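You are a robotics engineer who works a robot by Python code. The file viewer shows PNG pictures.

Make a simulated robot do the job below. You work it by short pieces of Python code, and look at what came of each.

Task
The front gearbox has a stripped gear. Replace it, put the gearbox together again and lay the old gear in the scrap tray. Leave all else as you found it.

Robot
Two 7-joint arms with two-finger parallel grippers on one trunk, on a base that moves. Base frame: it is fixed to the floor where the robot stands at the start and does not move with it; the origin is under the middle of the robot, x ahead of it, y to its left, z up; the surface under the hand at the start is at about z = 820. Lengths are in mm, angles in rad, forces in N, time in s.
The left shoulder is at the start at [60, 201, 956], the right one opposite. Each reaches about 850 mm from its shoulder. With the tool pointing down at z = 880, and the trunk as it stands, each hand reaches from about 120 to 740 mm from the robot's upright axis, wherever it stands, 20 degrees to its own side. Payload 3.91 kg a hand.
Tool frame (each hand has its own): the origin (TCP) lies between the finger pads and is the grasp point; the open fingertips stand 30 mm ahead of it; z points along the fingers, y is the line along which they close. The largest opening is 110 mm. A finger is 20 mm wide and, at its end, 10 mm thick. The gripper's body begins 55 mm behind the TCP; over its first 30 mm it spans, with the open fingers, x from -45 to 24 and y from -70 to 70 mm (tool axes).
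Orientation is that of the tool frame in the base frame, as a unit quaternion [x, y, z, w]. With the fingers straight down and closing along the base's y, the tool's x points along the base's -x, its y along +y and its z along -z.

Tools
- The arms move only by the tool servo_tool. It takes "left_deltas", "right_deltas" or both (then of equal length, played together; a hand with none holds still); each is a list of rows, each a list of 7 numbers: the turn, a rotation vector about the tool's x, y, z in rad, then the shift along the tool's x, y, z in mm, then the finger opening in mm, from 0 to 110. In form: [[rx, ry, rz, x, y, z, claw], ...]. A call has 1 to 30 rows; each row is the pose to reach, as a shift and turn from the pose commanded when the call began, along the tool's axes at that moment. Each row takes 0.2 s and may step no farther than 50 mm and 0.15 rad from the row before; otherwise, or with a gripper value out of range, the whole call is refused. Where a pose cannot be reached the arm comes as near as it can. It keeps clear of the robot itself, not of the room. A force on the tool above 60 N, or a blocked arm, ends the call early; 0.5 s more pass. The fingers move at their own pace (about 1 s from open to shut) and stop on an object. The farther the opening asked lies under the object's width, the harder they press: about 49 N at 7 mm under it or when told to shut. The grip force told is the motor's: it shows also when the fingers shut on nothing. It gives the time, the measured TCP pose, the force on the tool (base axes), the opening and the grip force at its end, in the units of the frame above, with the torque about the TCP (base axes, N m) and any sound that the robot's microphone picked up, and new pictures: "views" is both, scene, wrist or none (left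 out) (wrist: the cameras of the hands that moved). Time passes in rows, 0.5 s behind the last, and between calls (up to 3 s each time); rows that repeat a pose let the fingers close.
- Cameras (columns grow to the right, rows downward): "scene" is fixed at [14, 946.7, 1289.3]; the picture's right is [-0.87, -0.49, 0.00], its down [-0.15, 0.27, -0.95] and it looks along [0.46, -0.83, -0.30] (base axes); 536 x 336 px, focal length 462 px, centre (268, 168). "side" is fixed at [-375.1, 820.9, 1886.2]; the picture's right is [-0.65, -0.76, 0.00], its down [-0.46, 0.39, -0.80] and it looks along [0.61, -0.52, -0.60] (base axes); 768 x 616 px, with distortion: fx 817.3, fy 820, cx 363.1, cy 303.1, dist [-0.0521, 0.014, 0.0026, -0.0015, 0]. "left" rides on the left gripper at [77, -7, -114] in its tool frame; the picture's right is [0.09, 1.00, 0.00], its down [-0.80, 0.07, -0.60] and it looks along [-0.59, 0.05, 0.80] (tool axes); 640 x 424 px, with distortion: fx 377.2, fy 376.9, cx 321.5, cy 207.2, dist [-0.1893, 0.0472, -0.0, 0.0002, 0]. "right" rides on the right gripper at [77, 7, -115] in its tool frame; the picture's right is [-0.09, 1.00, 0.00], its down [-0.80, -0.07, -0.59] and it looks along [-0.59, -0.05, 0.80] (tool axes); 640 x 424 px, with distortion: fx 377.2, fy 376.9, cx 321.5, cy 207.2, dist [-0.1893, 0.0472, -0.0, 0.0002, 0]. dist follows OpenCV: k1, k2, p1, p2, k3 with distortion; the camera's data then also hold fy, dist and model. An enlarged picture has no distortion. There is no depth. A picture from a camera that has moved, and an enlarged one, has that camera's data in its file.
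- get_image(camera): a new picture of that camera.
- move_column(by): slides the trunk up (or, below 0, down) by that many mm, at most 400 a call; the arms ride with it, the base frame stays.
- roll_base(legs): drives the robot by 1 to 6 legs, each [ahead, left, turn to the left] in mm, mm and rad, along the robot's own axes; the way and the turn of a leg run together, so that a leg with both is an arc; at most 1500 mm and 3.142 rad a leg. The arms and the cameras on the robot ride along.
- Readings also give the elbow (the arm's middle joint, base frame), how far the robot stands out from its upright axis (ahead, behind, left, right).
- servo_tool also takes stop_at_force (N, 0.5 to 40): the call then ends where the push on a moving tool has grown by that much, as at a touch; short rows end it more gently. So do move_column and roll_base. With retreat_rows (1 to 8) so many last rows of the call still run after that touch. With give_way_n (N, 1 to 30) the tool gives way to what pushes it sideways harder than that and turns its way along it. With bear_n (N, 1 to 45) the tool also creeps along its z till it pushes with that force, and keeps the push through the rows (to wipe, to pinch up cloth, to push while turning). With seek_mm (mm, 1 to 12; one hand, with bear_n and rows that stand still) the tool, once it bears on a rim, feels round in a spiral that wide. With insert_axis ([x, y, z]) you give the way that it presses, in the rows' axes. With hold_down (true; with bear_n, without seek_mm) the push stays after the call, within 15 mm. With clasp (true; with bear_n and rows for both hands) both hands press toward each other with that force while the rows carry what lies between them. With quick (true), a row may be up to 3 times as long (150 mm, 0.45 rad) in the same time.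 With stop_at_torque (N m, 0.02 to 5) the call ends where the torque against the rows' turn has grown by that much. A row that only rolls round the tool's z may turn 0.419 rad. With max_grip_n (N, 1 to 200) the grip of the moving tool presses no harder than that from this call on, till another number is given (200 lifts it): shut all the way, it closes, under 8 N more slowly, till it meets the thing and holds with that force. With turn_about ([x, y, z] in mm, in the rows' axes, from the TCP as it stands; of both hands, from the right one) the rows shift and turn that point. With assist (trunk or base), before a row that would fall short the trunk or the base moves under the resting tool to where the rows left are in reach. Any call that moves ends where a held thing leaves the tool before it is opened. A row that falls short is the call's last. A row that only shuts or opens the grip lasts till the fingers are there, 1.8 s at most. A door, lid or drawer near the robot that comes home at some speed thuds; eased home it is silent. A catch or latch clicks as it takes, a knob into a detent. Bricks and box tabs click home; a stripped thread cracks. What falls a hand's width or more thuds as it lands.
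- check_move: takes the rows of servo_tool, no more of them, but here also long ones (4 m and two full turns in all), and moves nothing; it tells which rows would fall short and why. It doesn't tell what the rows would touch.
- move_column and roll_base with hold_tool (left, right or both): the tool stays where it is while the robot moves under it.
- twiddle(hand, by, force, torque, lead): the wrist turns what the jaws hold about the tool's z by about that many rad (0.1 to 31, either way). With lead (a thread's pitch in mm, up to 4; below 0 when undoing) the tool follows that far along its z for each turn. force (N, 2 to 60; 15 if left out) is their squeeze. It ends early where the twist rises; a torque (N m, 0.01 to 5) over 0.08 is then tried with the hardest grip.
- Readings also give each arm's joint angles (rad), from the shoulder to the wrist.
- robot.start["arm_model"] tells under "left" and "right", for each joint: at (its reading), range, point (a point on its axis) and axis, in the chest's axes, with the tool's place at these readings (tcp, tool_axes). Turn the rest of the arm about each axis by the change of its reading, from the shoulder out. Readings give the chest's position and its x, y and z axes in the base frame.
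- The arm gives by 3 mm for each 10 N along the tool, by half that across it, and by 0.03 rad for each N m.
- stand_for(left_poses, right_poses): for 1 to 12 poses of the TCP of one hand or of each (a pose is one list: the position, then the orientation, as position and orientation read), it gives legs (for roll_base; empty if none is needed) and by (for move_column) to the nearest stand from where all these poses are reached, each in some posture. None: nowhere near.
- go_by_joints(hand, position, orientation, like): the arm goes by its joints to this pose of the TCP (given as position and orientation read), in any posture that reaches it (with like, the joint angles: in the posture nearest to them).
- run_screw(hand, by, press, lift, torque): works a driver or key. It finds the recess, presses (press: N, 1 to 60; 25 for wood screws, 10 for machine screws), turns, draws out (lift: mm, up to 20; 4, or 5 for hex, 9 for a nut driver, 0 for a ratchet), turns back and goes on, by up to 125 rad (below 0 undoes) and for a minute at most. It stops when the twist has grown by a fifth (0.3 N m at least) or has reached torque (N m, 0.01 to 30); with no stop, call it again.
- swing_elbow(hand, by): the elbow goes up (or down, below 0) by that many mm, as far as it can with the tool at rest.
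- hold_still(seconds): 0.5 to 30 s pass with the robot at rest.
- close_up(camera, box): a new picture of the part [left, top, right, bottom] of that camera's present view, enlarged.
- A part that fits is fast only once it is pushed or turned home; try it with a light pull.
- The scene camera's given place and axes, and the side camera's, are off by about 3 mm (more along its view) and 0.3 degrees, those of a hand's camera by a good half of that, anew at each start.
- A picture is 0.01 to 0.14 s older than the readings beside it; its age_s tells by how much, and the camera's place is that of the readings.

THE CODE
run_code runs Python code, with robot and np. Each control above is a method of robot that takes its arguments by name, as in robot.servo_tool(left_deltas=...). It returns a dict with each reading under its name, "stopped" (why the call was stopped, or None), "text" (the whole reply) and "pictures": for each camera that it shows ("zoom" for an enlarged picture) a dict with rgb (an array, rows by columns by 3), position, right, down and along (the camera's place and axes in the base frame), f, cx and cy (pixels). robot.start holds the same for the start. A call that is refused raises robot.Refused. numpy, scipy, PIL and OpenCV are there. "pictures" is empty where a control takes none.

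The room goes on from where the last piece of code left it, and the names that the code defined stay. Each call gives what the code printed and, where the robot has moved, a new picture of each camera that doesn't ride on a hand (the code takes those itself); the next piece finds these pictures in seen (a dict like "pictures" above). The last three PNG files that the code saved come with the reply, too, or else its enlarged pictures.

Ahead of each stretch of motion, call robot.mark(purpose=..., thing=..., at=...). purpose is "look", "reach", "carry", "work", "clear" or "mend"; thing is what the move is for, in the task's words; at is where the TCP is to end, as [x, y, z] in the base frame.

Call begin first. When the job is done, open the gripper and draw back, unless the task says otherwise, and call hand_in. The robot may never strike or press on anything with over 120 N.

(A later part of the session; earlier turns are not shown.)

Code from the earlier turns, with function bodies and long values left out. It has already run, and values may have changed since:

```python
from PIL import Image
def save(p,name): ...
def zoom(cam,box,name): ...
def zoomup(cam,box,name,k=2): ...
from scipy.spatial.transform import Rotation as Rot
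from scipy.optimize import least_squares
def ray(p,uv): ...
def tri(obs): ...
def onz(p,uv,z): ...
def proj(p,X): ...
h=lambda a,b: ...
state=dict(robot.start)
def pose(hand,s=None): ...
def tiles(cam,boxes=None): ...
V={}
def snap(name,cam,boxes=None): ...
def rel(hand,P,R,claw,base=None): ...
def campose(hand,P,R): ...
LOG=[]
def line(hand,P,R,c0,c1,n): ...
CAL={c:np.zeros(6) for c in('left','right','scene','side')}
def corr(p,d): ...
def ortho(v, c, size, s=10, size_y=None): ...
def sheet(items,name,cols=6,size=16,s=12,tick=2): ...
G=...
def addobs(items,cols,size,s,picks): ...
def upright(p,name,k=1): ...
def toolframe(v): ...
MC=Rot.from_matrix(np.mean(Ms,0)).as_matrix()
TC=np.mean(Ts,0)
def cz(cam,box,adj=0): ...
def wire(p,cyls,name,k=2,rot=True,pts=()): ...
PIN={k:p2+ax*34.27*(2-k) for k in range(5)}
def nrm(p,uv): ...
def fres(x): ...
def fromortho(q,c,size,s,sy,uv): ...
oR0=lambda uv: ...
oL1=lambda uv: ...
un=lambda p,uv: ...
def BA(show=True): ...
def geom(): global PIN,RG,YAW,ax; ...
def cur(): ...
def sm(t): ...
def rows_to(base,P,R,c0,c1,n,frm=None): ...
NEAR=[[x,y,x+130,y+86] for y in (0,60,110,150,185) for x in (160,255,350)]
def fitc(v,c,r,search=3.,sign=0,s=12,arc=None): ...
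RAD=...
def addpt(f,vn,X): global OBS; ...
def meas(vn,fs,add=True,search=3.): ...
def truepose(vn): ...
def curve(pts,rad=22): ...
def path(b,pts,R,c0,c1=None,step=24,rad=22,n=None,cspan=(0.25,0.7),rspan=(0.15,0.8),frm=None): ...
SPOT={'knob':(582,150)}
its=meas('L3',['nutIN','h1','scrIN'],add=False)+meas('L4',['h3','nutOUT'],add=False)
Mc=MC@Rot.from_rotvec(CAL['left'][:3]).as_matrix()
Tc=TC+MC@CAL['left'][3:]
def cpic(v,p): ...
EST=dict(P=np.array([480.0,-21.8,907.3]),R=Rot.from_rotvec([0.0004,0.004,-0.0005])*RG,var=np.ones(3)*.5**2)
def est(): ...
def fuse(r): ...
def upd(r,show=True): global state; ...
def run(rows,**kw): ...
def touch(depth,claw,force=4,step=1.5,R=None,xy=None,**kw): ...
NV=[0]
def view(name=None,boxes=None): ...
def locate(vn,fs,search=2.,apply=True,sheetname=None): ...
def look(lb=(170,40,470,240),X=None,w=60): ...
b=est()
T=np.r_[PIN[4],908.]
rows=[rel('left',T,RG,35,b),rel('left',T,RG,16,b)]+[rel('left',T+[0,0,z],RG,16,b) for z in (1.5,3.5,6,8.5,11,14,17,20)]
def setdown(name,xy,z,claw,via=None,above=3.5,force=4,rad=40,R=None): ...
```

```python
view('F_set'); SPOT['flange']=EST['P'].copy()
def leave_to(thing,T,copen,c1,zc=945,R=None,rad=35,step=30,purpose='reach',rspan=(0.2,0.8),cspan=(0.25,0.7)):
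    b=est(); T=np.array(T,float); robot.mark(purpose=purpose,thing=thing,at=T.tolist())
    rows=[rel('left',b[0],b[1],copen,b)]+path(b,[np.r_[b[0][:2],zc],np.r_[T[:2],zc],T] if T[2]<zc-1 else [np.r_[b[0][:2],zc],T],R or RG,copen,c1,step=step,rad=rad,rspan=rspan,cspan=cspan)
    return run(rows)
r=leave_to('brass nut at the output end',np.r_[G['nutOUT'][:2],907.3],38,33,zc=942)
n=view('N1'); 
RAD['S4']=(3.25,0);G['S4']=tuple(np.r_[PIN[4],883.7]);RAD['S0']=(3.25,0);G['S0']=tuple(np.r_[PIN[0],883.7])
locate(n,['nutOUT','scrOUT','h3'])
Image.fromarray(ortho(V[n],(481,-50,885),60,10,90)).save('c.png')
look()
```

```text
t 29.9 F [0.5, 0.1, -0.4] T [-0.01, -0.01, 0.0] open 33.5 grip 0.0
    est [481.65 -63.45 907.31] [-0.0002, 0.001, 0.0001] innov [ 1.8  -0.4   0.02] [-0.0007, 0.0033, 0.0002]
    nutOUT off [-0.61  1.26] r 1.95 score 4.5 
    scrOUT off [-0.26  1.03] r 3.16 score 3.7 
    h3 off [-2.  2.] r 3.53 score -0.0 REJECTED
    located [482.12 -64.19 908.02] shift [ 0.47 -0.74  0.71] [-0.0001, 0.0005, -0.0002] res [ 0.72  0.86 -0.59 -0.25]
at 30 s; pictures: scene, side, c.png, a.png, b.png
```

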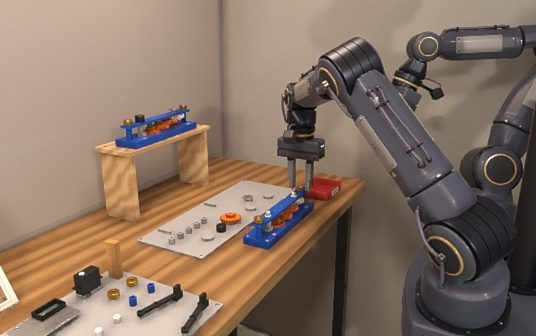

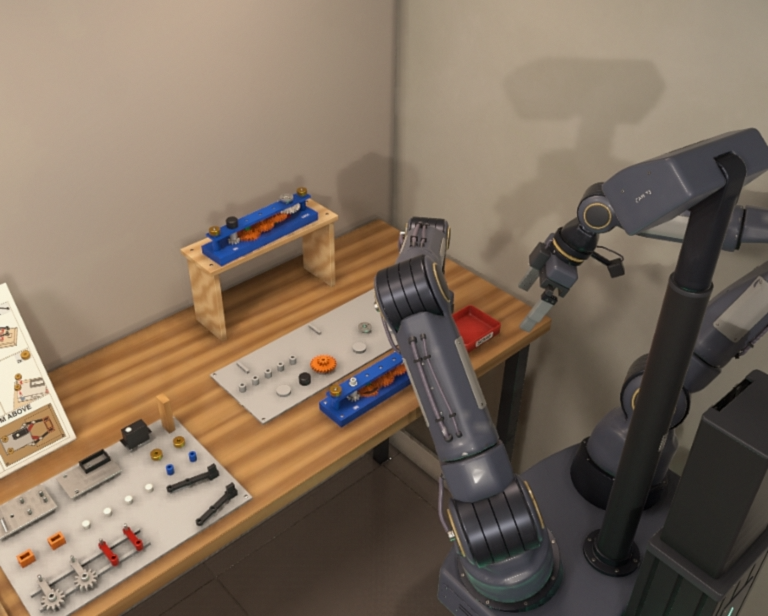

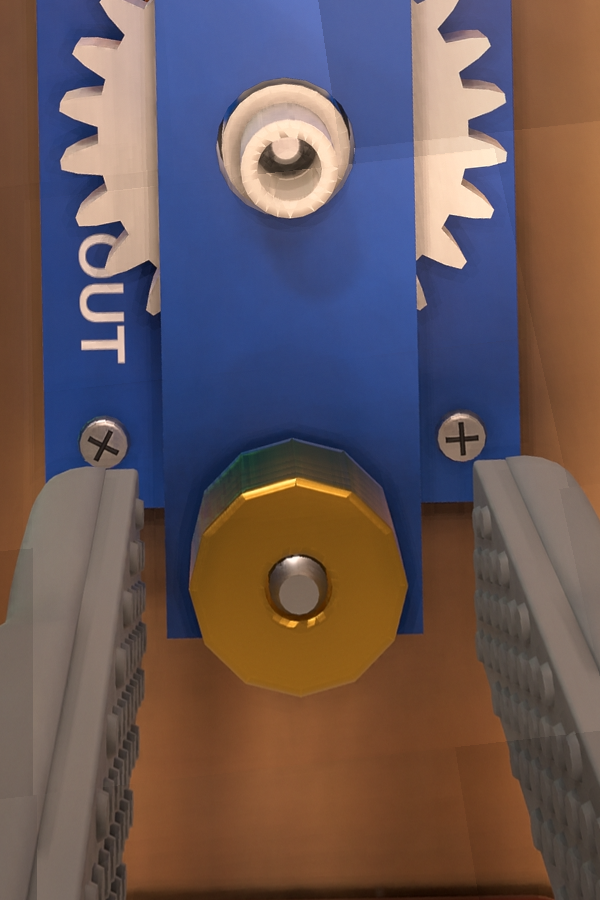

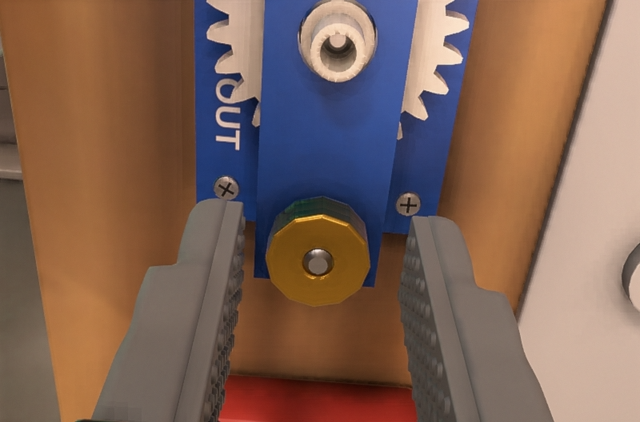

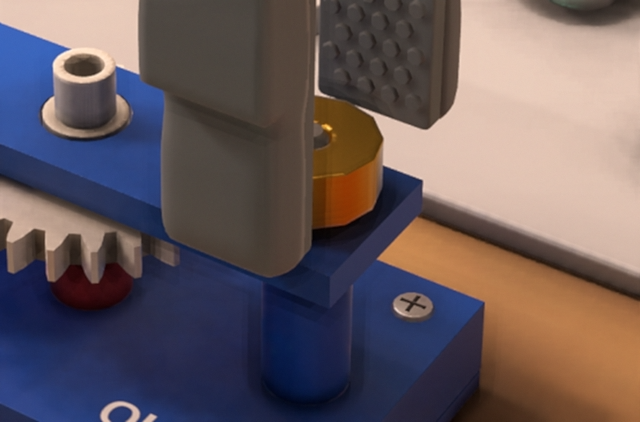

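```python
print(fitc(V['N1'],G['S4'],3.25,2,0)); X,rr,sc=fitc(V['N1'],(504.7,-68.7,840.5),3.2,2,1); print(X,rr,sc); G['scrOUT2']=tuple(X);RAD['scrOUT2']=(3.2,1)
for k in('scrIN','scrOUT','scrIN2'): RAD[k]=(3.17,1)
X,rr,sc=fitc(V['L1'],(500,162.8,840.3),3.17,2,1); print(X,rr,sc); G['scrIN2']=tuple(X)
b=est(); T=np.r_[G['nutOUT'][:2],906.8]
robot.mark(purpose='work',thing='brass nut at the output end (undo it)',at=T.tolist())
run([rel('left',T,RG,28,b)]*2)
r=upd(robot.twiddle(hand='left',by=-6.28,force=25,torque=0.8,lead=-1.5)); print(r['text'])
print(cur()[0],(cur()[1]*RG.inv()).as_rotvec())
look(X=np.r_[G['nutOUT'][:2],880])
```

```text
(array([480.01, -22.23, 883.7 ]), np.float64(3.216022646509414), np.float64(5.389732644067859))
[504.73 -68.93 840.5 ] 3.156690721461126 4.167197755520735
[500.13 162.69 840.3 ] 3.1660522993701092 4.2756324923796045
t 30.7 F [0.8, 0.2, -0.2] T [-0.04, 0.03, 0.0] open 27.5 grip 0.1
    est [480.85 -63.24 906.62] [-0.0016, 0.0003, 0.0002] innov [-0.94  0.3  -0.58] [-0.0054, 0.0011, 0.0006]
t 53.0 F [1.0, 0.6, -0.6] T [-0.02, -0.01, 0.01] open 33.1 grip 0.0
    {'left_mean force': [0.28, 0.66, -0.53], 'right_mean force': [-0.14, 0.21, 0.03], 'fingers rolled': -6.283, 'strokes': 3}
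t: 53.0
left_position: [480.1, -63.6, 906.0]
left_orientation: [0.715, -0.699, 0.002, 0.0]
left_wrist_force: [1.0, 0.6, -0.6]
left_mean force: [0.28, 0.66, -0.53]
left_torque: [-0.02, -0.01, 0.01]
left_opening: 33.1
left_finger_force: 0.0
left_joint angles: [-0.913, 0.904, -0.508, 1.295, 0.099, 1.196, 2.091]
left_elbow: [224.8, 76.6, 1224.0]
right_position: [303.8, -152.2, 1040.5]
right_orientation: [-0.348, 0.912, 0.079, 0.204]
right_wrist_force: [0.0, 0.0, -0.6]
right_mean force: [-0.14, 0.21, 0.03]
right_torque: [-0.01, -0.02, -0.01]
right_opening: 110.1
right_finger_force: 0.0
right_joint angles: [-0.396, -0.326, 0.037, 2.101, -0.182, 1.096, -0.293]
right_elbow: [-36.7, -348.5, 1244.2]
trunk travel left (down, up): [-400.0, 190.0]
robot x, y, heading: [-1.6, -0.7, 0.003]
stands out: [537.0, 287.0, 297.0, 424.0]
chest position: [0.1, -1.4, 956.2]
chest axes: [[1.0, 0.0, -0.0012], [0.0, 1.0, 0.001], [0.0012, -0.001, 1.0]]
fingers rolled: -6.283
strokes: 3
[480.49 -66.58 906.76] [ 0.01 -0.   -3.14]
at 53 s; pictures: scene, side, a.png, b.png
```

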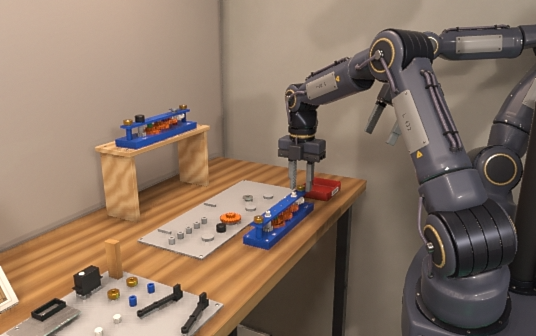

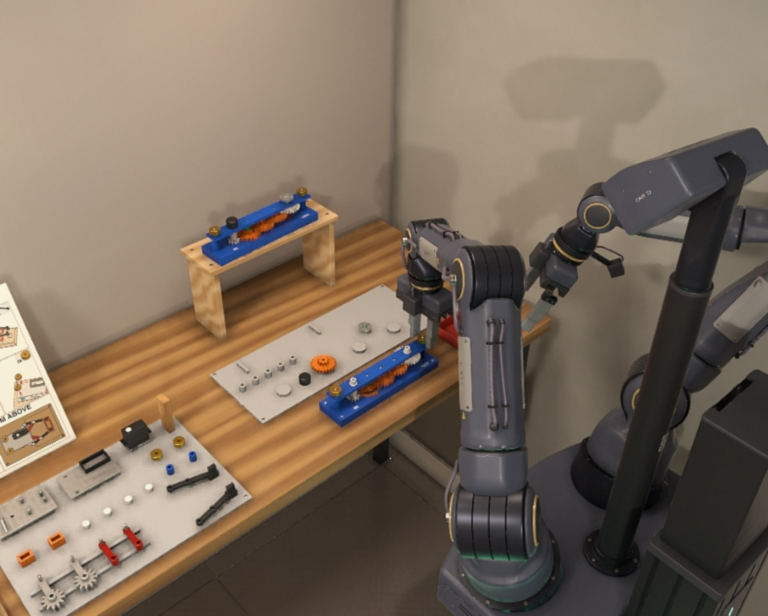

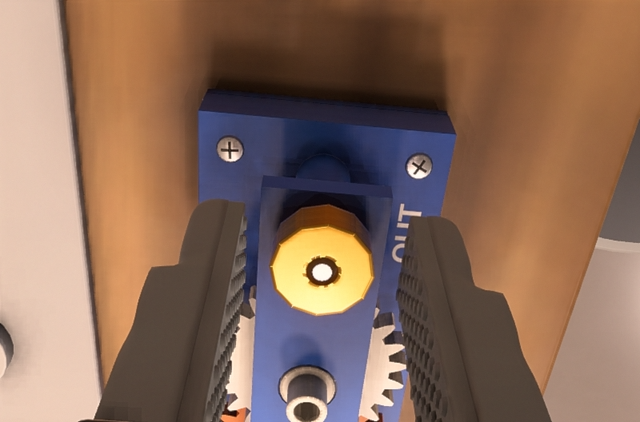

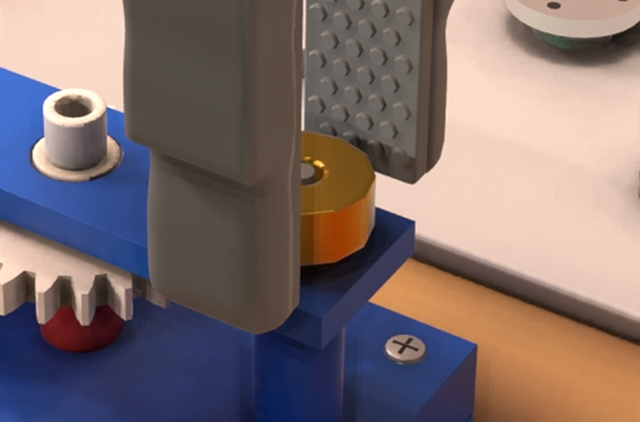

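```python
def reset_est():
    p1,R1=pose('left');p2_,R2=cur(); EST['P']=(p1+p2_)/2; EST['R']=Rot.concatenate([R1,R2]).mean(); EST['var']=np.ones(3)*.8**2
G['S4']=(480.01,-22.1,883.7)
reset_est(); n=view('N2'); locate(n,['nutOUT','scrOUT','scrOUT2','S4'],search=3,sheetname='c.png')
print((EST['R']*RG.inv()).as_rotvec())
def nut_top(vn,c,zs):
    for z in zs:
        X,rr,sc=fitc(V[vn],np.r_[c[:2],z],3.3,1.5,0); X2,r2,s2=fitc(V[vn],np.r_[c[:2],z],10.6,1.5,0)
        print(z,(X-c)[:2],round(rr,2),(X2-c)[:2],round(r2,2))
nut_top('N1',np.array(G['nutOUT']),[885,886]); nut_top('N2',np.array(G['nutOUT']),[886,887,888])
sheet([('nut',v,np.r_[G['nutOUT'][:2],z],[11]) for v,z in(('N1',885.5),('N2',885.5),('N2',886.5),('N2',887.5))],'a.png',cols=4,size=30,s=12)
```

```text
nutOUT off [-0.18 -2.33] r 1.97 score 9.2 
    scrOUT off [ 0.03 -2.14] r 3.03 score 4.3 
    scrOUT2 off [-0.05 -1.89] r 3.13 score 4.8 
    S4 off [-0.11 -2.71] r 3.22 score 6.9 
    located [480.47 -63.46 907.48] shift [0.18 1.63 1.1 ] [0.0001, 0.0009, -0.0007] res [-0.61  0.36 -0.36  0.25  1.02 -0.79 -0.01  0.59]
[ 0.   -0.   -3.14]
885 [-0.06 -0.63] 3.23 [-0.05 -0.43] 10.72
886 [-0.1  -0.07] 3.2 [-0.1   0.12] 10.64
886 [-0.15  0.52] 3.38 [-0.25  0.57] 10.2
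887 [-0.08 -0.07] 3.36 [-0.04  0.26] 10.32
888 [-0.03 -0.63] 3.33 [ 0.01 -0.64] 10.54
at 53 s; pictures: c.png, a.png
```

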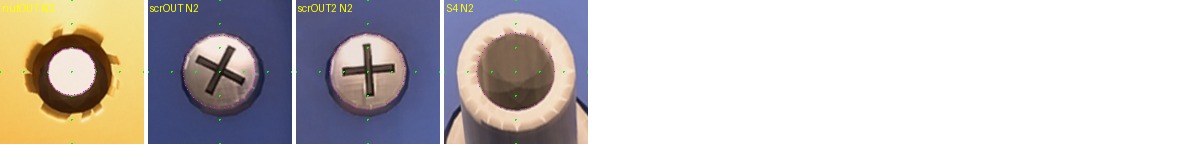

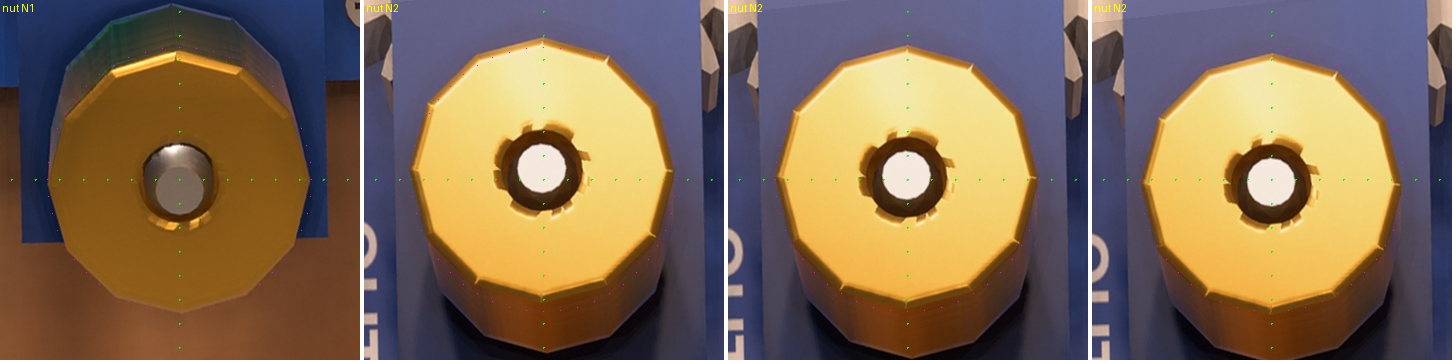

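```python
import time
robot.mark(purpose='work',thing='brass nut at the output end (undo it)',at=[480.9,-63.3,912])
t0=time.time()
r=upd(robot.twiddle(hand='left',by=-31,force=20,torque=0.8,lead=-1.0)); print(r['text'][-300:]); print(time.time()-t0)
reset_est(); print(est()[0],(EST['R']*RG.inv()).as_rotvec())
look(X=np.r_[G['nutOUT'][:2],880])
```

```text
t 120.7 F [-1.0, -0.3, 0.4] T [0.0, 0.0, 0.01] open 33.6 grip 0.1
    {'left_mean force': [0.55, 0.54, -0.17], 'right_mean force': [-0.17, 0.18, 0.08], 'fingers rolled': -16.755, 'strokes': 6}
w: [-36.7, -348.5, 1244.2]
trunk travel left (down, up): [-400.0, 190.0]
robot x, y, heading: [-1.6, -0.7, 0.003]
stands out: [579.0, 287.0, 296.0, 424.0]
chest position: [0.1, -1.5, 956.4]
chest axes: [[1.0, 0.0, -0.0012], [0.0, 1.0, 0.001], [0.0012, -0.001, 1.0]]
fingers rolled: -16.755
strokes: 6
62.85744619369507
[480.72 -64.99 909.03] [-0.01  0.   -2.08]
at 121 s; pictures: scene, side, a.png, b.png
```

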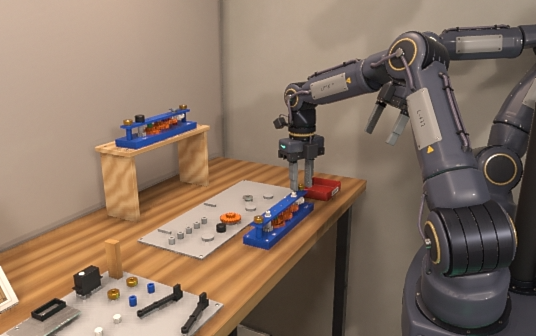

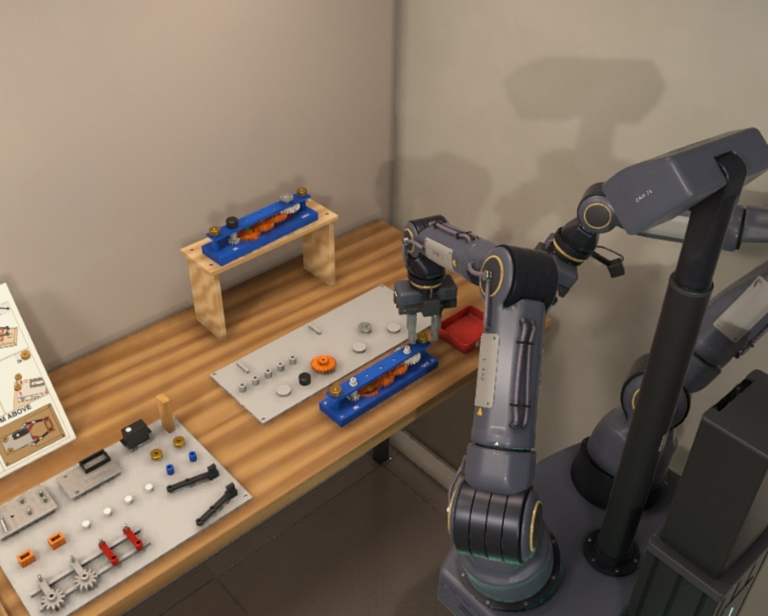

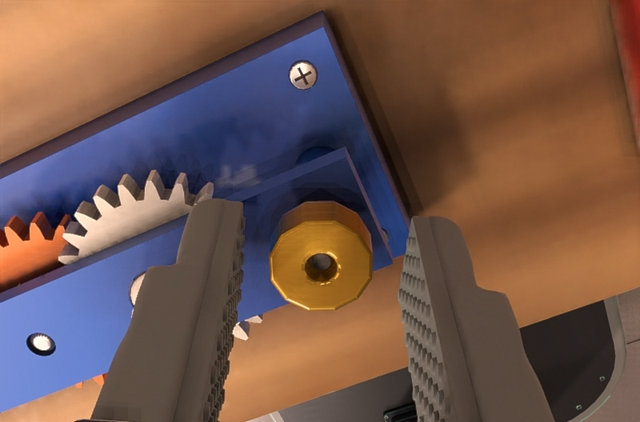

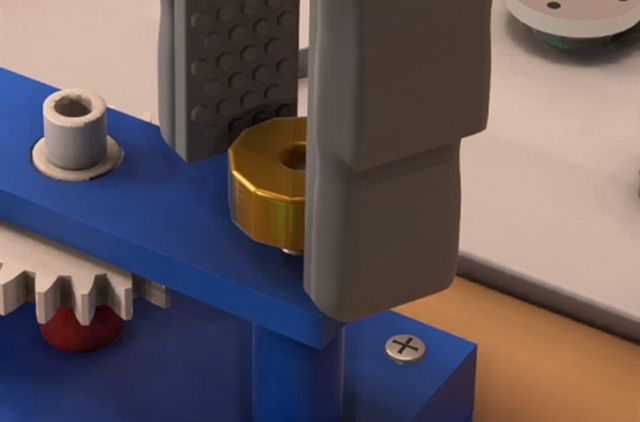

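```python
r=upd(robot.twiddle(hand='left',by=-31,force=20,torque=0.8,lead=-1.0)); print(r['text'][-200:])
reset_est(); print(est()[0],(EST['R']*RG.inv()).as_rotvec())
look(X=np.r_[G['nutOUT'][:2],884])
```

```text
t 136.9 F [2.1, 1.6, -0.1] T [0.04, -0.09, -0.02] open 20.7 grip 18.7
    STOP it has come off its thread and is still held
    {'fingers rolled': -3.142, 'strokes': 2}
]
chest position: [1.2, -1.2, 956.7]
chest axes: [[1.0, 0.0, -0.0013], [0.0, 1.0, 0.001], [0.0013, -0.001, 1.0]]
fingers rolled: -3.142
strokes: 2
stopped: it has come off its thread and is still held
[479.37 -64.83 915.47] [-0.    0.   -2.07]
at 137 s; pictures: scene, side, a.png, b.png
```

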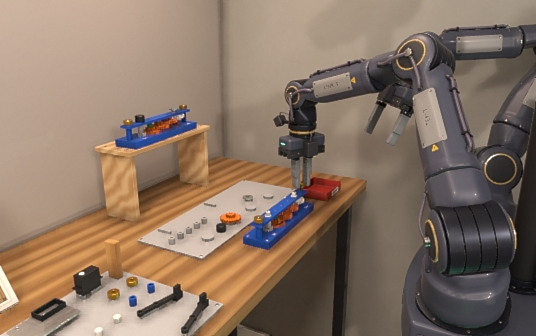

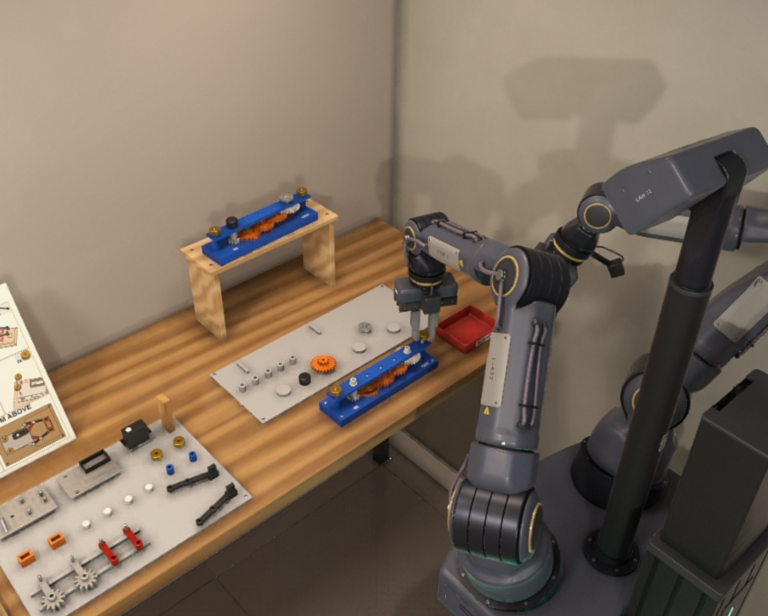

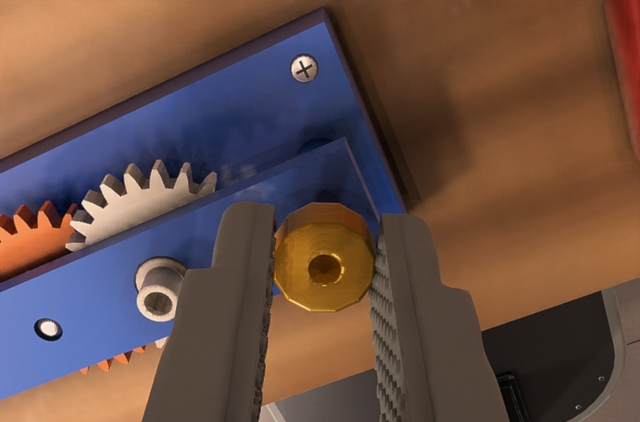

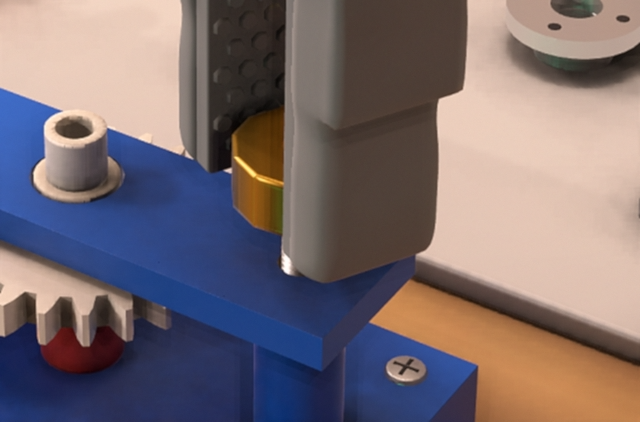

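```python
n=view('N3'); locate(n,['scrOUT2','S4','h3'],search=3)
def inhand(vn,r,dzs,search=2.5,arc=None,sign=0):
    P,R=V[vn]['tp']; out=[]
    for dz in dzs:
        c=P+R.apply([0,0,dz]); X,rr,sc=fitc(V[vn],c,r,search,sign,arc=arc); t=R.inv().apply(X-P); print('   dz',dz,'tool xy',t[:2],'r %.2f sc %.1f'%(rr,sc)); out.append(t)
    return out
inhand(n,3.3,[19,20,21,22])
b=est(); xy=(592,-135)
robot.mark(purpose='carry',thing='brass nut of the output end (to the mat)',at=[592,-135,860])
p0=b[0].copy(); p0[:2]=G['nutOUT'][:2]
rows=[rel('left',p0+[0,0,z],b[1],12,b) for z in (3,9)]+path(b,[p0+[0,0,24],np.r_[xy,938],np.r_[xy,865]],RG,12,rad=[12,40],n=26,rspan=(0.0,0.92),frm=(p0+[0,0,9],b[1]))
def chk(rows):
    a=np.array([[0]*7]+rows); print('max step',np.linalg.norm(np.diff(a[:,3:6],axis=0),axis=1).max(),max((Rot.from_rotvec(a[i,:3]).inv()*Rot.from_rotvec(a[i+1,:3])).magnitude() for i in range(len(rows))),len(rows)); print(robot.check_move(left_deltas=rows)['text'])
chk(rows)
```

```text
scrOUT2 off [-0.43 -0.97] r 3.03 score 4.5 
    S4 off [-0.17 -1.69] r 3.23 score 6.8 
    h3 off [-0.36 -1.82] r 3.53 score 5.4 
    located [480.13 -63.86 916.67] shift [0.76 0.97 1.2 ] [-0.0001, -0.0001, -0.0011] res [ 0.72 -0.15 -0.59  0.48 -0.41 -0.25]
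   dz 19 tool xy [1.37 0.05] r 3.35 sc 4.6
   dz 20 tool xy [0.81 0.1 ] r 3.37 sc 4.6
   dz 21 tool xy [0.23 0.15] r 3.39 sc 4.6
   dz 22 tool xy [-0.34  0.21] r 3.42 sc 4.5
max step 11.565279849070313 0.19447069805900014 28
left hand would fall short: row 11, 12, 13, 14, 15, 16, 17, 18, 19, 20, 21, 22, 23, 24, 25, 26, 27, 28 (row 11: the arm would meet the other arm; short by 12.0 mm and 0.157 rad; another posture of the arm reaches the last pose; with assist the robot looks for a place from which the rows are in reach)
at 137 s; pictures: scene, side, 331_zoom.png, 332_zoom.png, 333_zoom.png
```

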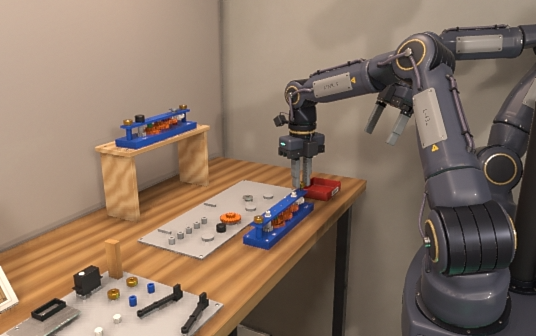

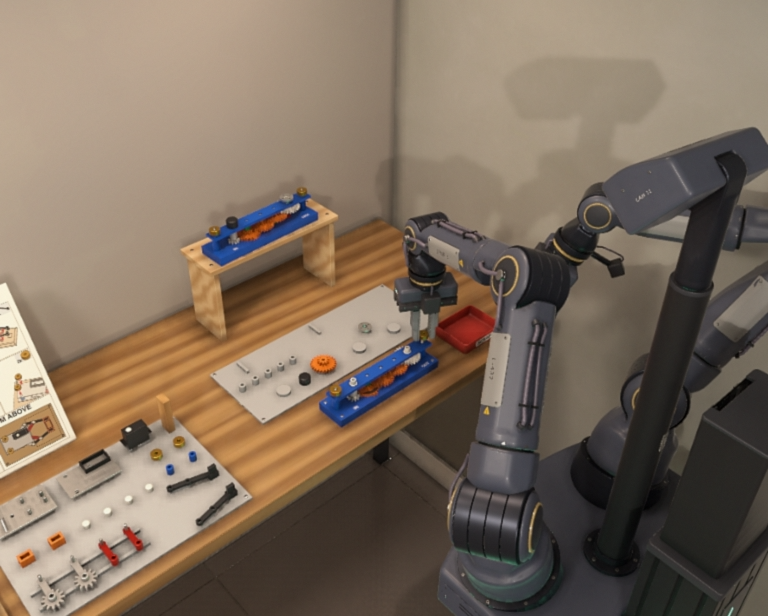

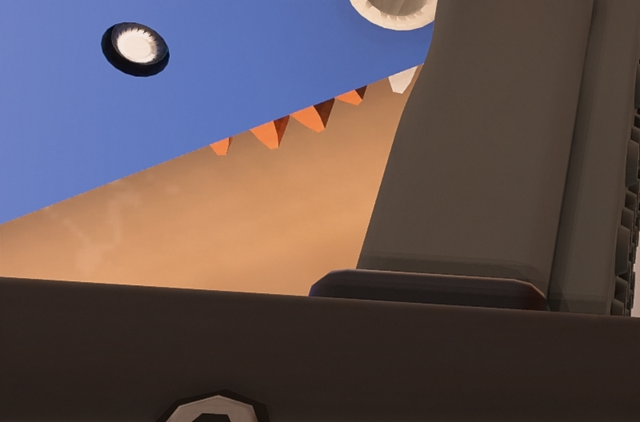

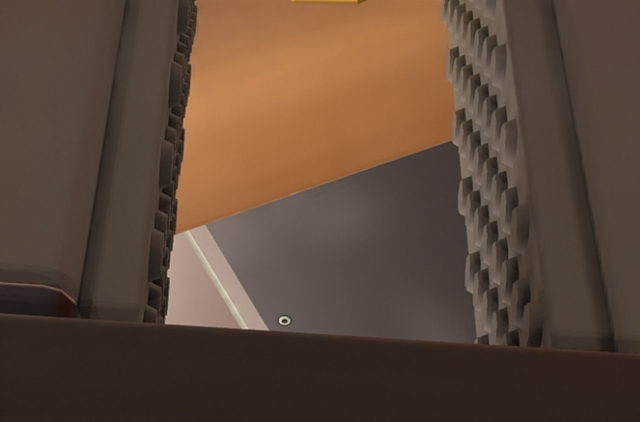

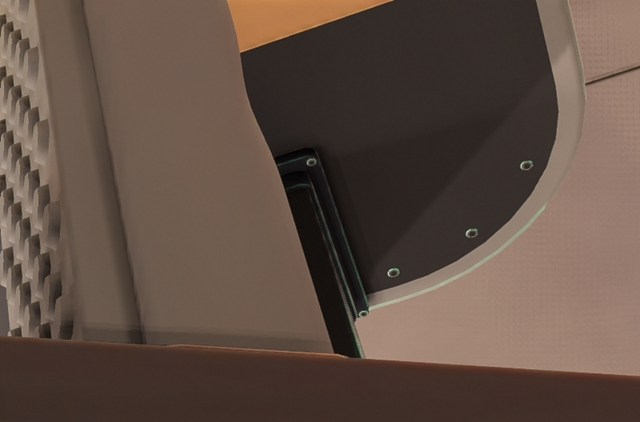

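```python
print(state['left_elbow'],state['left_joint angles'])
b=est(); xy=(638,45)
Rk=Rot.from_euler('z',-2.07)*RG
p0=b[0].copy(); p0[:2]=G['nutOUT'][:2]
rows=[rel('left',p0+[0,0,z],b[1],12,b) for z in (3,9)]+path(b,[p0+[0,0,24],np.r_[xy,938],np.r_[xy,865]],Rk,12,rad=[12,40],step=28,frm=(p0+[0,0,9],b[1]))
chk(rows)
Image.new('RGB',(8,8)).save('a.png')
```

```text
[190.0, 19.7, 1206.0] [-1.1, 1.028, -0.904, 1.276, 0.443, 1.285, 2.937]
max step 25.896339110575337 0.0012896569980006456 17
every row is in reach
at 137 s; pictures: scene, side, a.png
```

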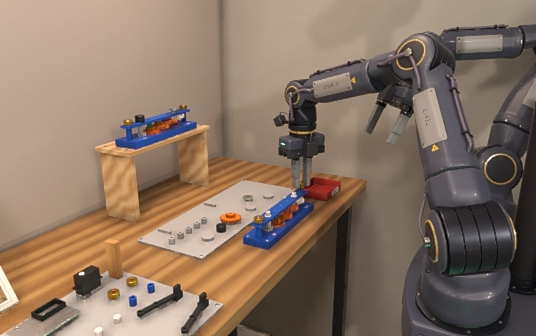

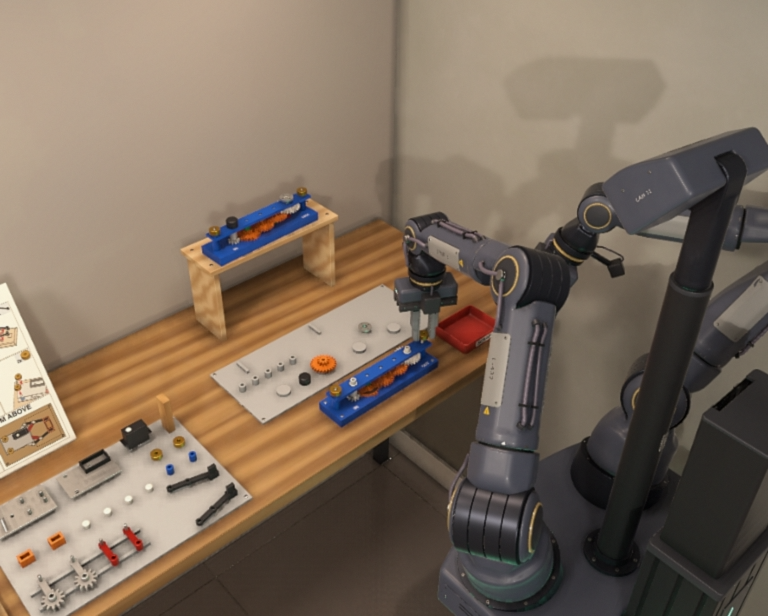

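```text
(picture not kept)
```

```python
b=est(); xy=(638,45)
Rk=Rot.from_euler('z',np.pi)*RG
p0=b[0].copy(); p0[:2]=G['nutOUT'][:2]
robot.mark(purpose='carry',thing='brass nut of the output end (to the mat)',at=[638,45,860])
rows=[rel('left',p0+[0,0,z],b[1],12,b) for z in (3,9)]+path(b,[p0+[0,0,24],np.r_[xy,938],np.r_[xy,865]],Rk,12,rad=[12,40],n=18,rspan=(0.0,1.0),frm=(p0+[0,0,9],b[1]))
chk(rows)
run(rows); print(state['left_elbow'],state['left_joint angles'])
touch(8,12,force=4)
look()
```

```text
max step 21.523361306047498 0.13149855727099613 20
every row is in reach
t 141.2 F [0.0, -0.5, -0.1] T [0.02, 0.04, -0.01] open 20.2 grip 47.0
    est [638.02  44.69 864.14] [-0.0034, 0.0004, -3.1404] innov [ 0.05 -0.74 -1.77] [0.0009, 0.0072, 0.0039]
[333.5, 98.5, 1122.6] [-0.517, 1.208, -0.653, 0.716, 0.267, 1.4, 1.761]
t 143.0 F [-0.2, 0.0, -0.4] T [-0.02, -0.03, -0.04] open 20.2 grip 46.8
    STOP stopped in row 6 (left hand): the force on the tool changed by as much as was asked; the commanded pose now lies on the row's line, as far along as the tool got
    est [638.    44.79 859.79] [-0.006, 0.0008, -3.1396] innov [-0.06  0.31  3.66] [0.0009, 0.0055, 0.0026]
at 143 s; pictures: scene, side, a.png, b.png
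```

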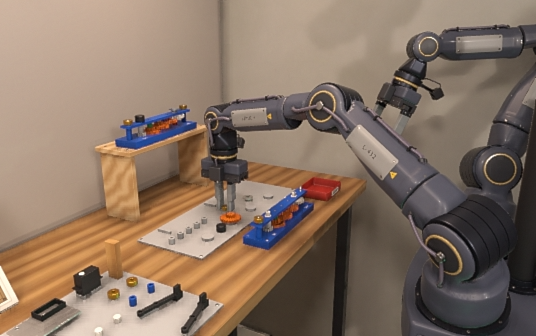

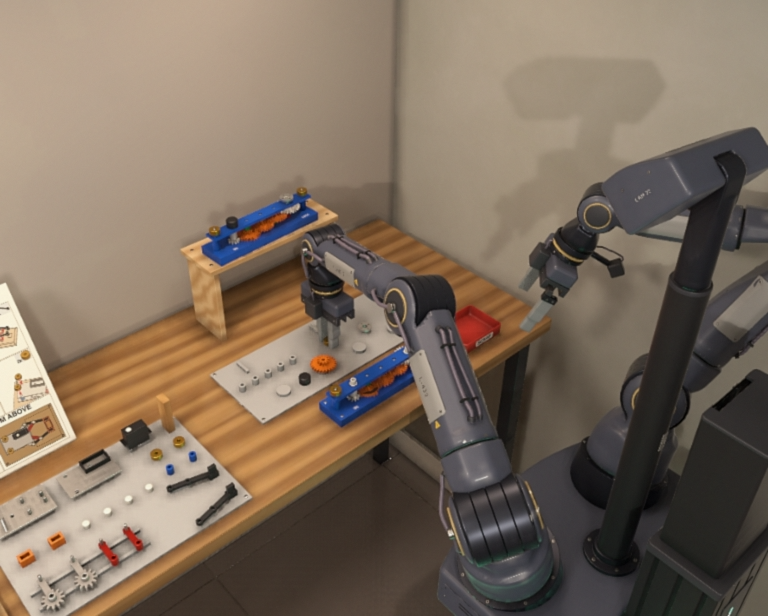

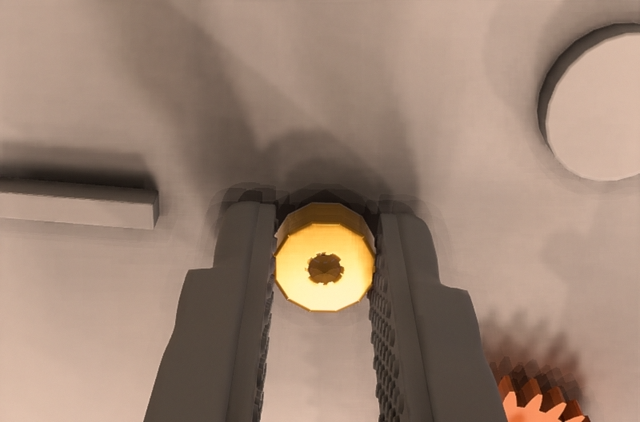

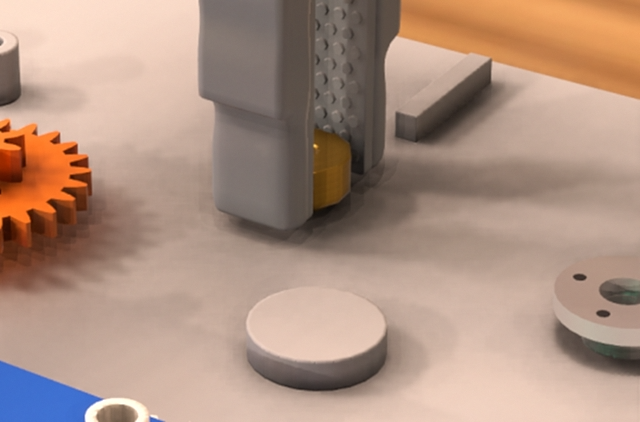

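```python
view('NO_set'); SPOT['nutOUT']=EST['P'].copy()
Ms=[];Ts=[]
for k,v in V.items():
    if v['cam']=='left':
        f=v['full'];p,R=v['pose']; Ms.append(R.as_matrix().T@np.stack([f['right'],f['down'],f['along']],1)); Ts.append(R.inv().apply(np.array(f['position'])-p))
Mm=Rot.from_matrix(np.array(Ms)).mean(); print(len(Ms),'MC change (tool axes)',(Mm*Rot.from_matrix(MC).inv()).as_rotvec()*1e3,'sd',(Rot.from_matrix(np.array(Ms))*Mm.inv()).as_rotvec().std(0)*1e3,'TC',np.mean(Ts,0),np.std(Ts,0),TC)
def path(b,pts,R,c0,c1=None,step=24,rad=22,n=None,cspan=(0.25,0.7),rspan=(0.15,0.8),frm=None,dyaw=None):
    p0,r0=frm or b; c1=c0 if c1 is None else c1
    out,s=curve([p0]+list(pts),rad); L=s[-1]
    if dyaw is None: dyaw=(R*r0.inv()).as_rotvec()[2]
    res=(R*(Rot.from_euler('z',dyaw)*r0).inv()).as_rotvec()
    n=n or int(max(3,np.ceil(1.5*L/step)+1,np.ceil(abs(dyaw)/0.14*1.35/(rspan[1]-rspan[0])))); rows=[]
    tt=np.linspace(0,1,201); w=np.cumsum(np.minimum(1,np.minimum(tt,1-tt)/.2)); w=(w-w[0])/(w[-1]-w[0])
    for i in range(1,n+1):
        u=sm(i/n); P=np.array([np.interp(u*L,s,out[:,k]) for k in range(3)])
        f=lambda sp,x:float(np.clip((x-sp[0])/(sp[1]-sp[0]),0,1))
        a=np.interp(f(rspan,i/n),tt,w)
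        rows.append(rel('left',P,Rot.from_rotvec(res*a)*Rot.from_euler('z',dyaw*a)*r0,c0+(c1-c0)*f(cspan,u),b))
    return rows
b=est(); T=np.r_[G['nutIN'][:2],907.]
Rn=Rot.from_euler('z',0.30)*RG
robot.mark(purpose='reach',thing='brass nut at the input end',at=T.tolist())
rows=[rel('left',b[0],b[1],30,b),rel('left',b[0]+[0,0,8],b[1],30,b),rel('left',b[0]+[0,0,22],b[1],30,b)]+path(b,[b[0]+[0,0,85],np.r_[T[:2],945],T],Rn,30,35,n=27,rad=35,rspan=(0,.95),dyaw=-(np.pi-.30),frm=(b[0]+[0,0,22],b[1]))
chk(rows)
Image.new('RGB',(8,8)).save('a.png')
```

```text
12 MC change (tool axes) [-0.83  0.44  1.23] sd [1.25 1.2  1.84] TC [  76.75   -6.46 -113.99] [1.17 0.68 0.81] [  76.36   -6.59 -113.03]
max step 15.040830923109006 0.1385740626338826 30
every row is in reach
at 143 s; pictures: scene, side, a.png
```

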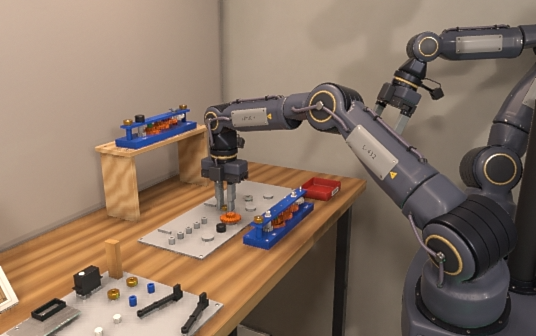

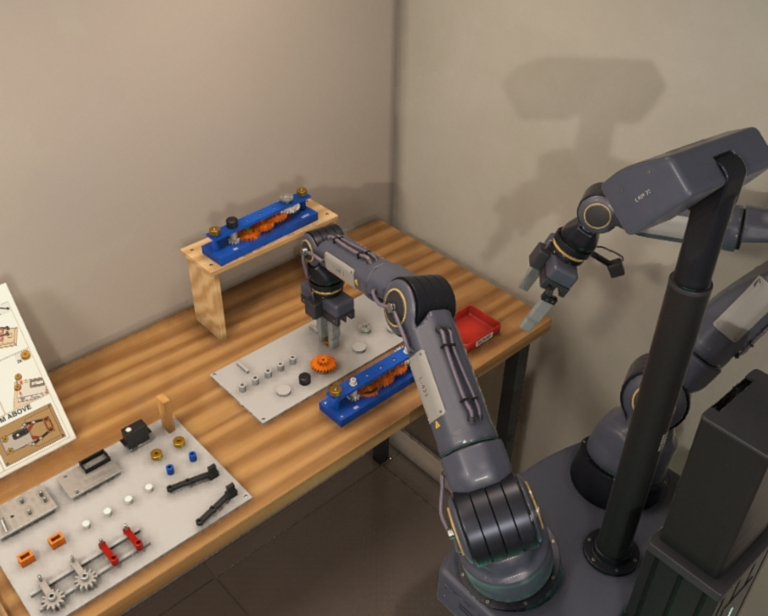

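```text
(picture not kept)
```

```python
MC2=Mm.as_matrix();TC2=np.mean(Ts,0);WOFF=np.array([0,0.1,0.9])
def cur():
    f=robot.get_image(camera='left')['pictures']['left']; M=np.stack([f['right'],f['down'],f['along']],1).astype(float)
    R=Rot.from_matrix(M@MC2.T); return np.array(f['position'])-R.apply(TC2),R
def fuse(r):
    p1,R1=pose('left');p2_,R2=cur(); z=(p1+p2_)/2+WOFF
    K=EST['var']/(EST['var']+.65**2); inn=z-EST['P']; EST['P']=EST['P']+K*inn; EST['var']=(1-K)*EST['var']
    e=((R1*EST['R'].inv()).as_rotvec()+(R2*EST['R'].inv()).as_rotvec())/2
    EST['R']=Rot.from_rotvec(e*(.45 if np.linalg.norm(e)<.012 else 1))*EST['R']
    print('    est',EST['P'],'tilt',np.round(EST['R'].apply([0,0,1])[:2],4).tolist(),'yaw %.4f'%(EST['R']*RG.inv()).as_rotvec()[2],'innov',inn,np.round(e,4).tolist())
def reset_est():
    p1,R1=pose('left');p2_,R2=cur(); EST['P']=(p1+p2_)/2+WOFF; EST['R']=Rot.concatenate([R1,R2]).mean(); EST['var']=np.ones(3)*.8**2
run(rows); print(state['left_elbow'],state['left_joint angles'])
G['S0']=tuple(np.r_[PIN[0],883.7])
n=view('N4'); locate(n,['nutIN','scrIN','scrIN2','S0'],search=3,sheetname='c.png')
look()
```

```text
t 149.5 F [0.1, 0.4, -0.7] T [0.0, 0.02, -0.02] open 35.1 grip 0.0
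    est [475.99 156.53 905.97] tilt [-0.0005, -0.0013] yaw 0.3004 innov [-0.87  0.6  -1.66] [-0.0028, 0.0012, 0.0009]
[212.1, 243.1, 1256.8] [-0.372, 0.508, -0.209, 1.635, -0.271, 1.087, -0.927]
    nutIN off [-0.08 -0.77] r 1.98 score 4.6 
    scrIN off [-0.08 -0.86] r 3.18 score 3.9 
    scrIN2 off [-0.28 -0.75] r 3.18 score 3.7 
    S0 off [-0.37 -0.52] r 3.23 score 7.2 
    located [476.13 157.3  906.12] shift [0.14 0.77 0.15] [0.0004, -0.0002, 0.0006] res [-0.44 -0.62 -0.21 -0.87  0.4   0.23  0.68  1.02]
at 150 s; pictures: scene, side, c.png, a.png, b.png
```

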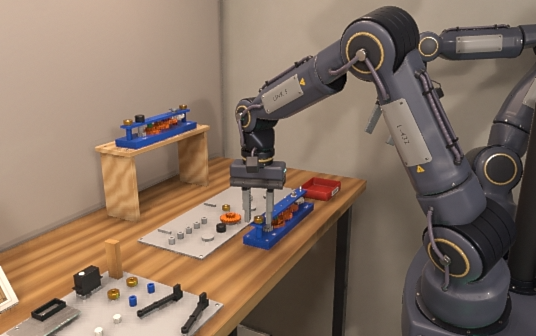

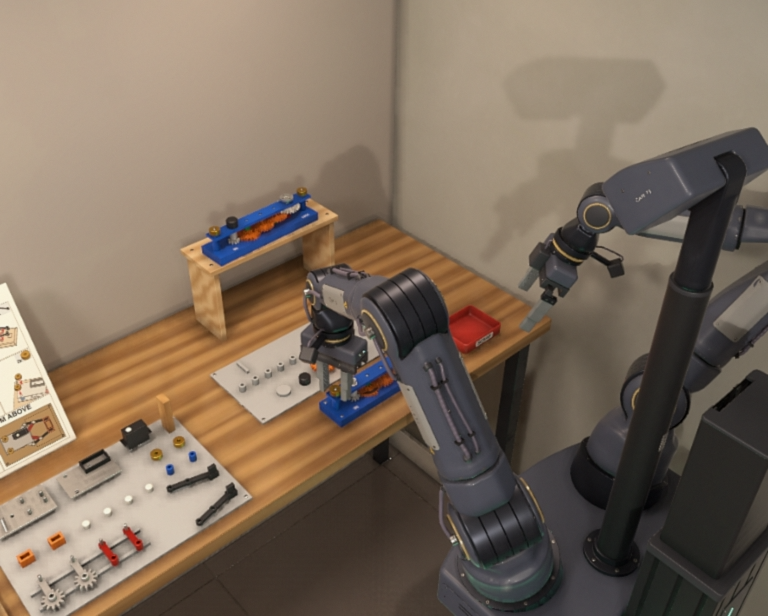

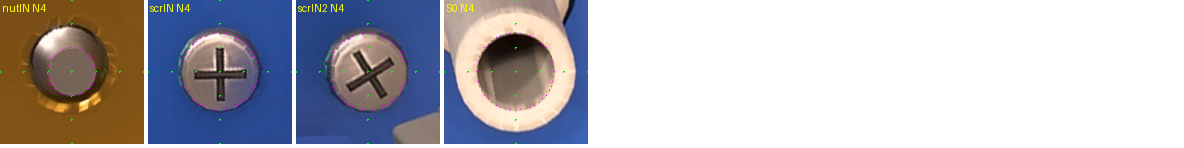

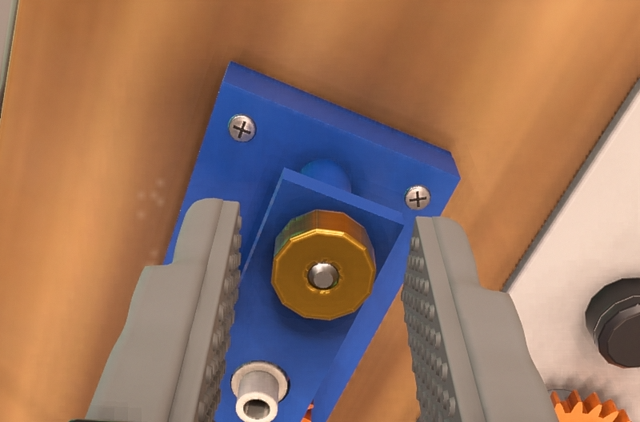

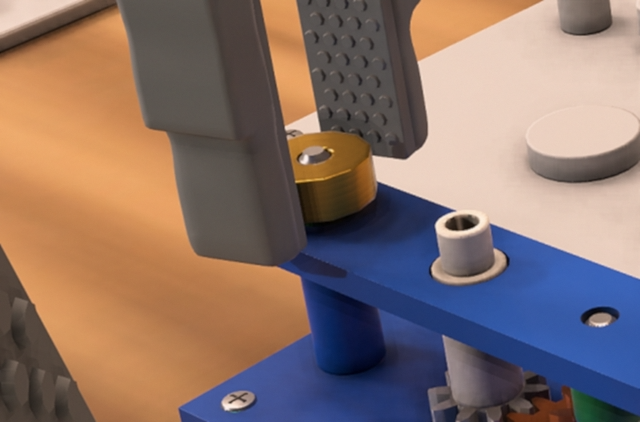

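```python
b=est(); T=np.r_[G['nutIN'][:2],907.]
robot.mark(purpose='work',thing='brass nut at the input end (undo it)',at=(T+[0,0,9]).tolist())
run([rel('left',T,Rn,28,b)]*2)
for i in range(3):
    r=upd(robot.twiddle(hand='left',by=-31,force=20,torque=0.8,lead=-1.0))
    reset_est(); print(est()[0],(EST['R']*RG.inv()).as_rotvec(),state['left_joint angles'])
    if r['stopped']: break
look(X=np.r_[G['nutIN'][:2],884])
```

```text
t 150.2 F [0.3, -0.4, -0.3] T [0.01, 0.0, -0.01] open 28.2 grip 0.0
    est [476.4  156.23 907.  ] tilt [-0.0008, -0.0015] yaw 0.3005 innov [-0.31  0.    0.01] [-0.0033, 0.0017, 0.0012]
t 221.4 F [-0.1, -0.5, -0.4] T [0.0, 0.01, -0.02] open 31.6 grip 0.0
    {'left_mean force': [0.31, 0.08, -0.38], 'right_mean force': [0.07, -0.04, 0.06], 'fingers rolled': -20.246, 'strokes': 7}
[477.93 155.64 911.74] [ 0.01 -0.01 -1.41] [-1.0, 0.876, -1.269, 1.628, 0.522, 1.169, 3.011]
t 249.5 F [-1.0, -0.4, -0.4] T [-0.02, -0.01, -0.01] open 19.7 grip 17.9
    STOP it has come off its thread and is still held
    {'fingers rolled': -6.283, 'strokes': 3}
[478.26 156.13 918.1 ] [ 0.01 -0.01 -1.41] [-1.026, 0.93, -1.353, 1.621, 0.595, 1.218, 2.957]
at 249 s; pictures: scene, side, a.png, b.png
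```

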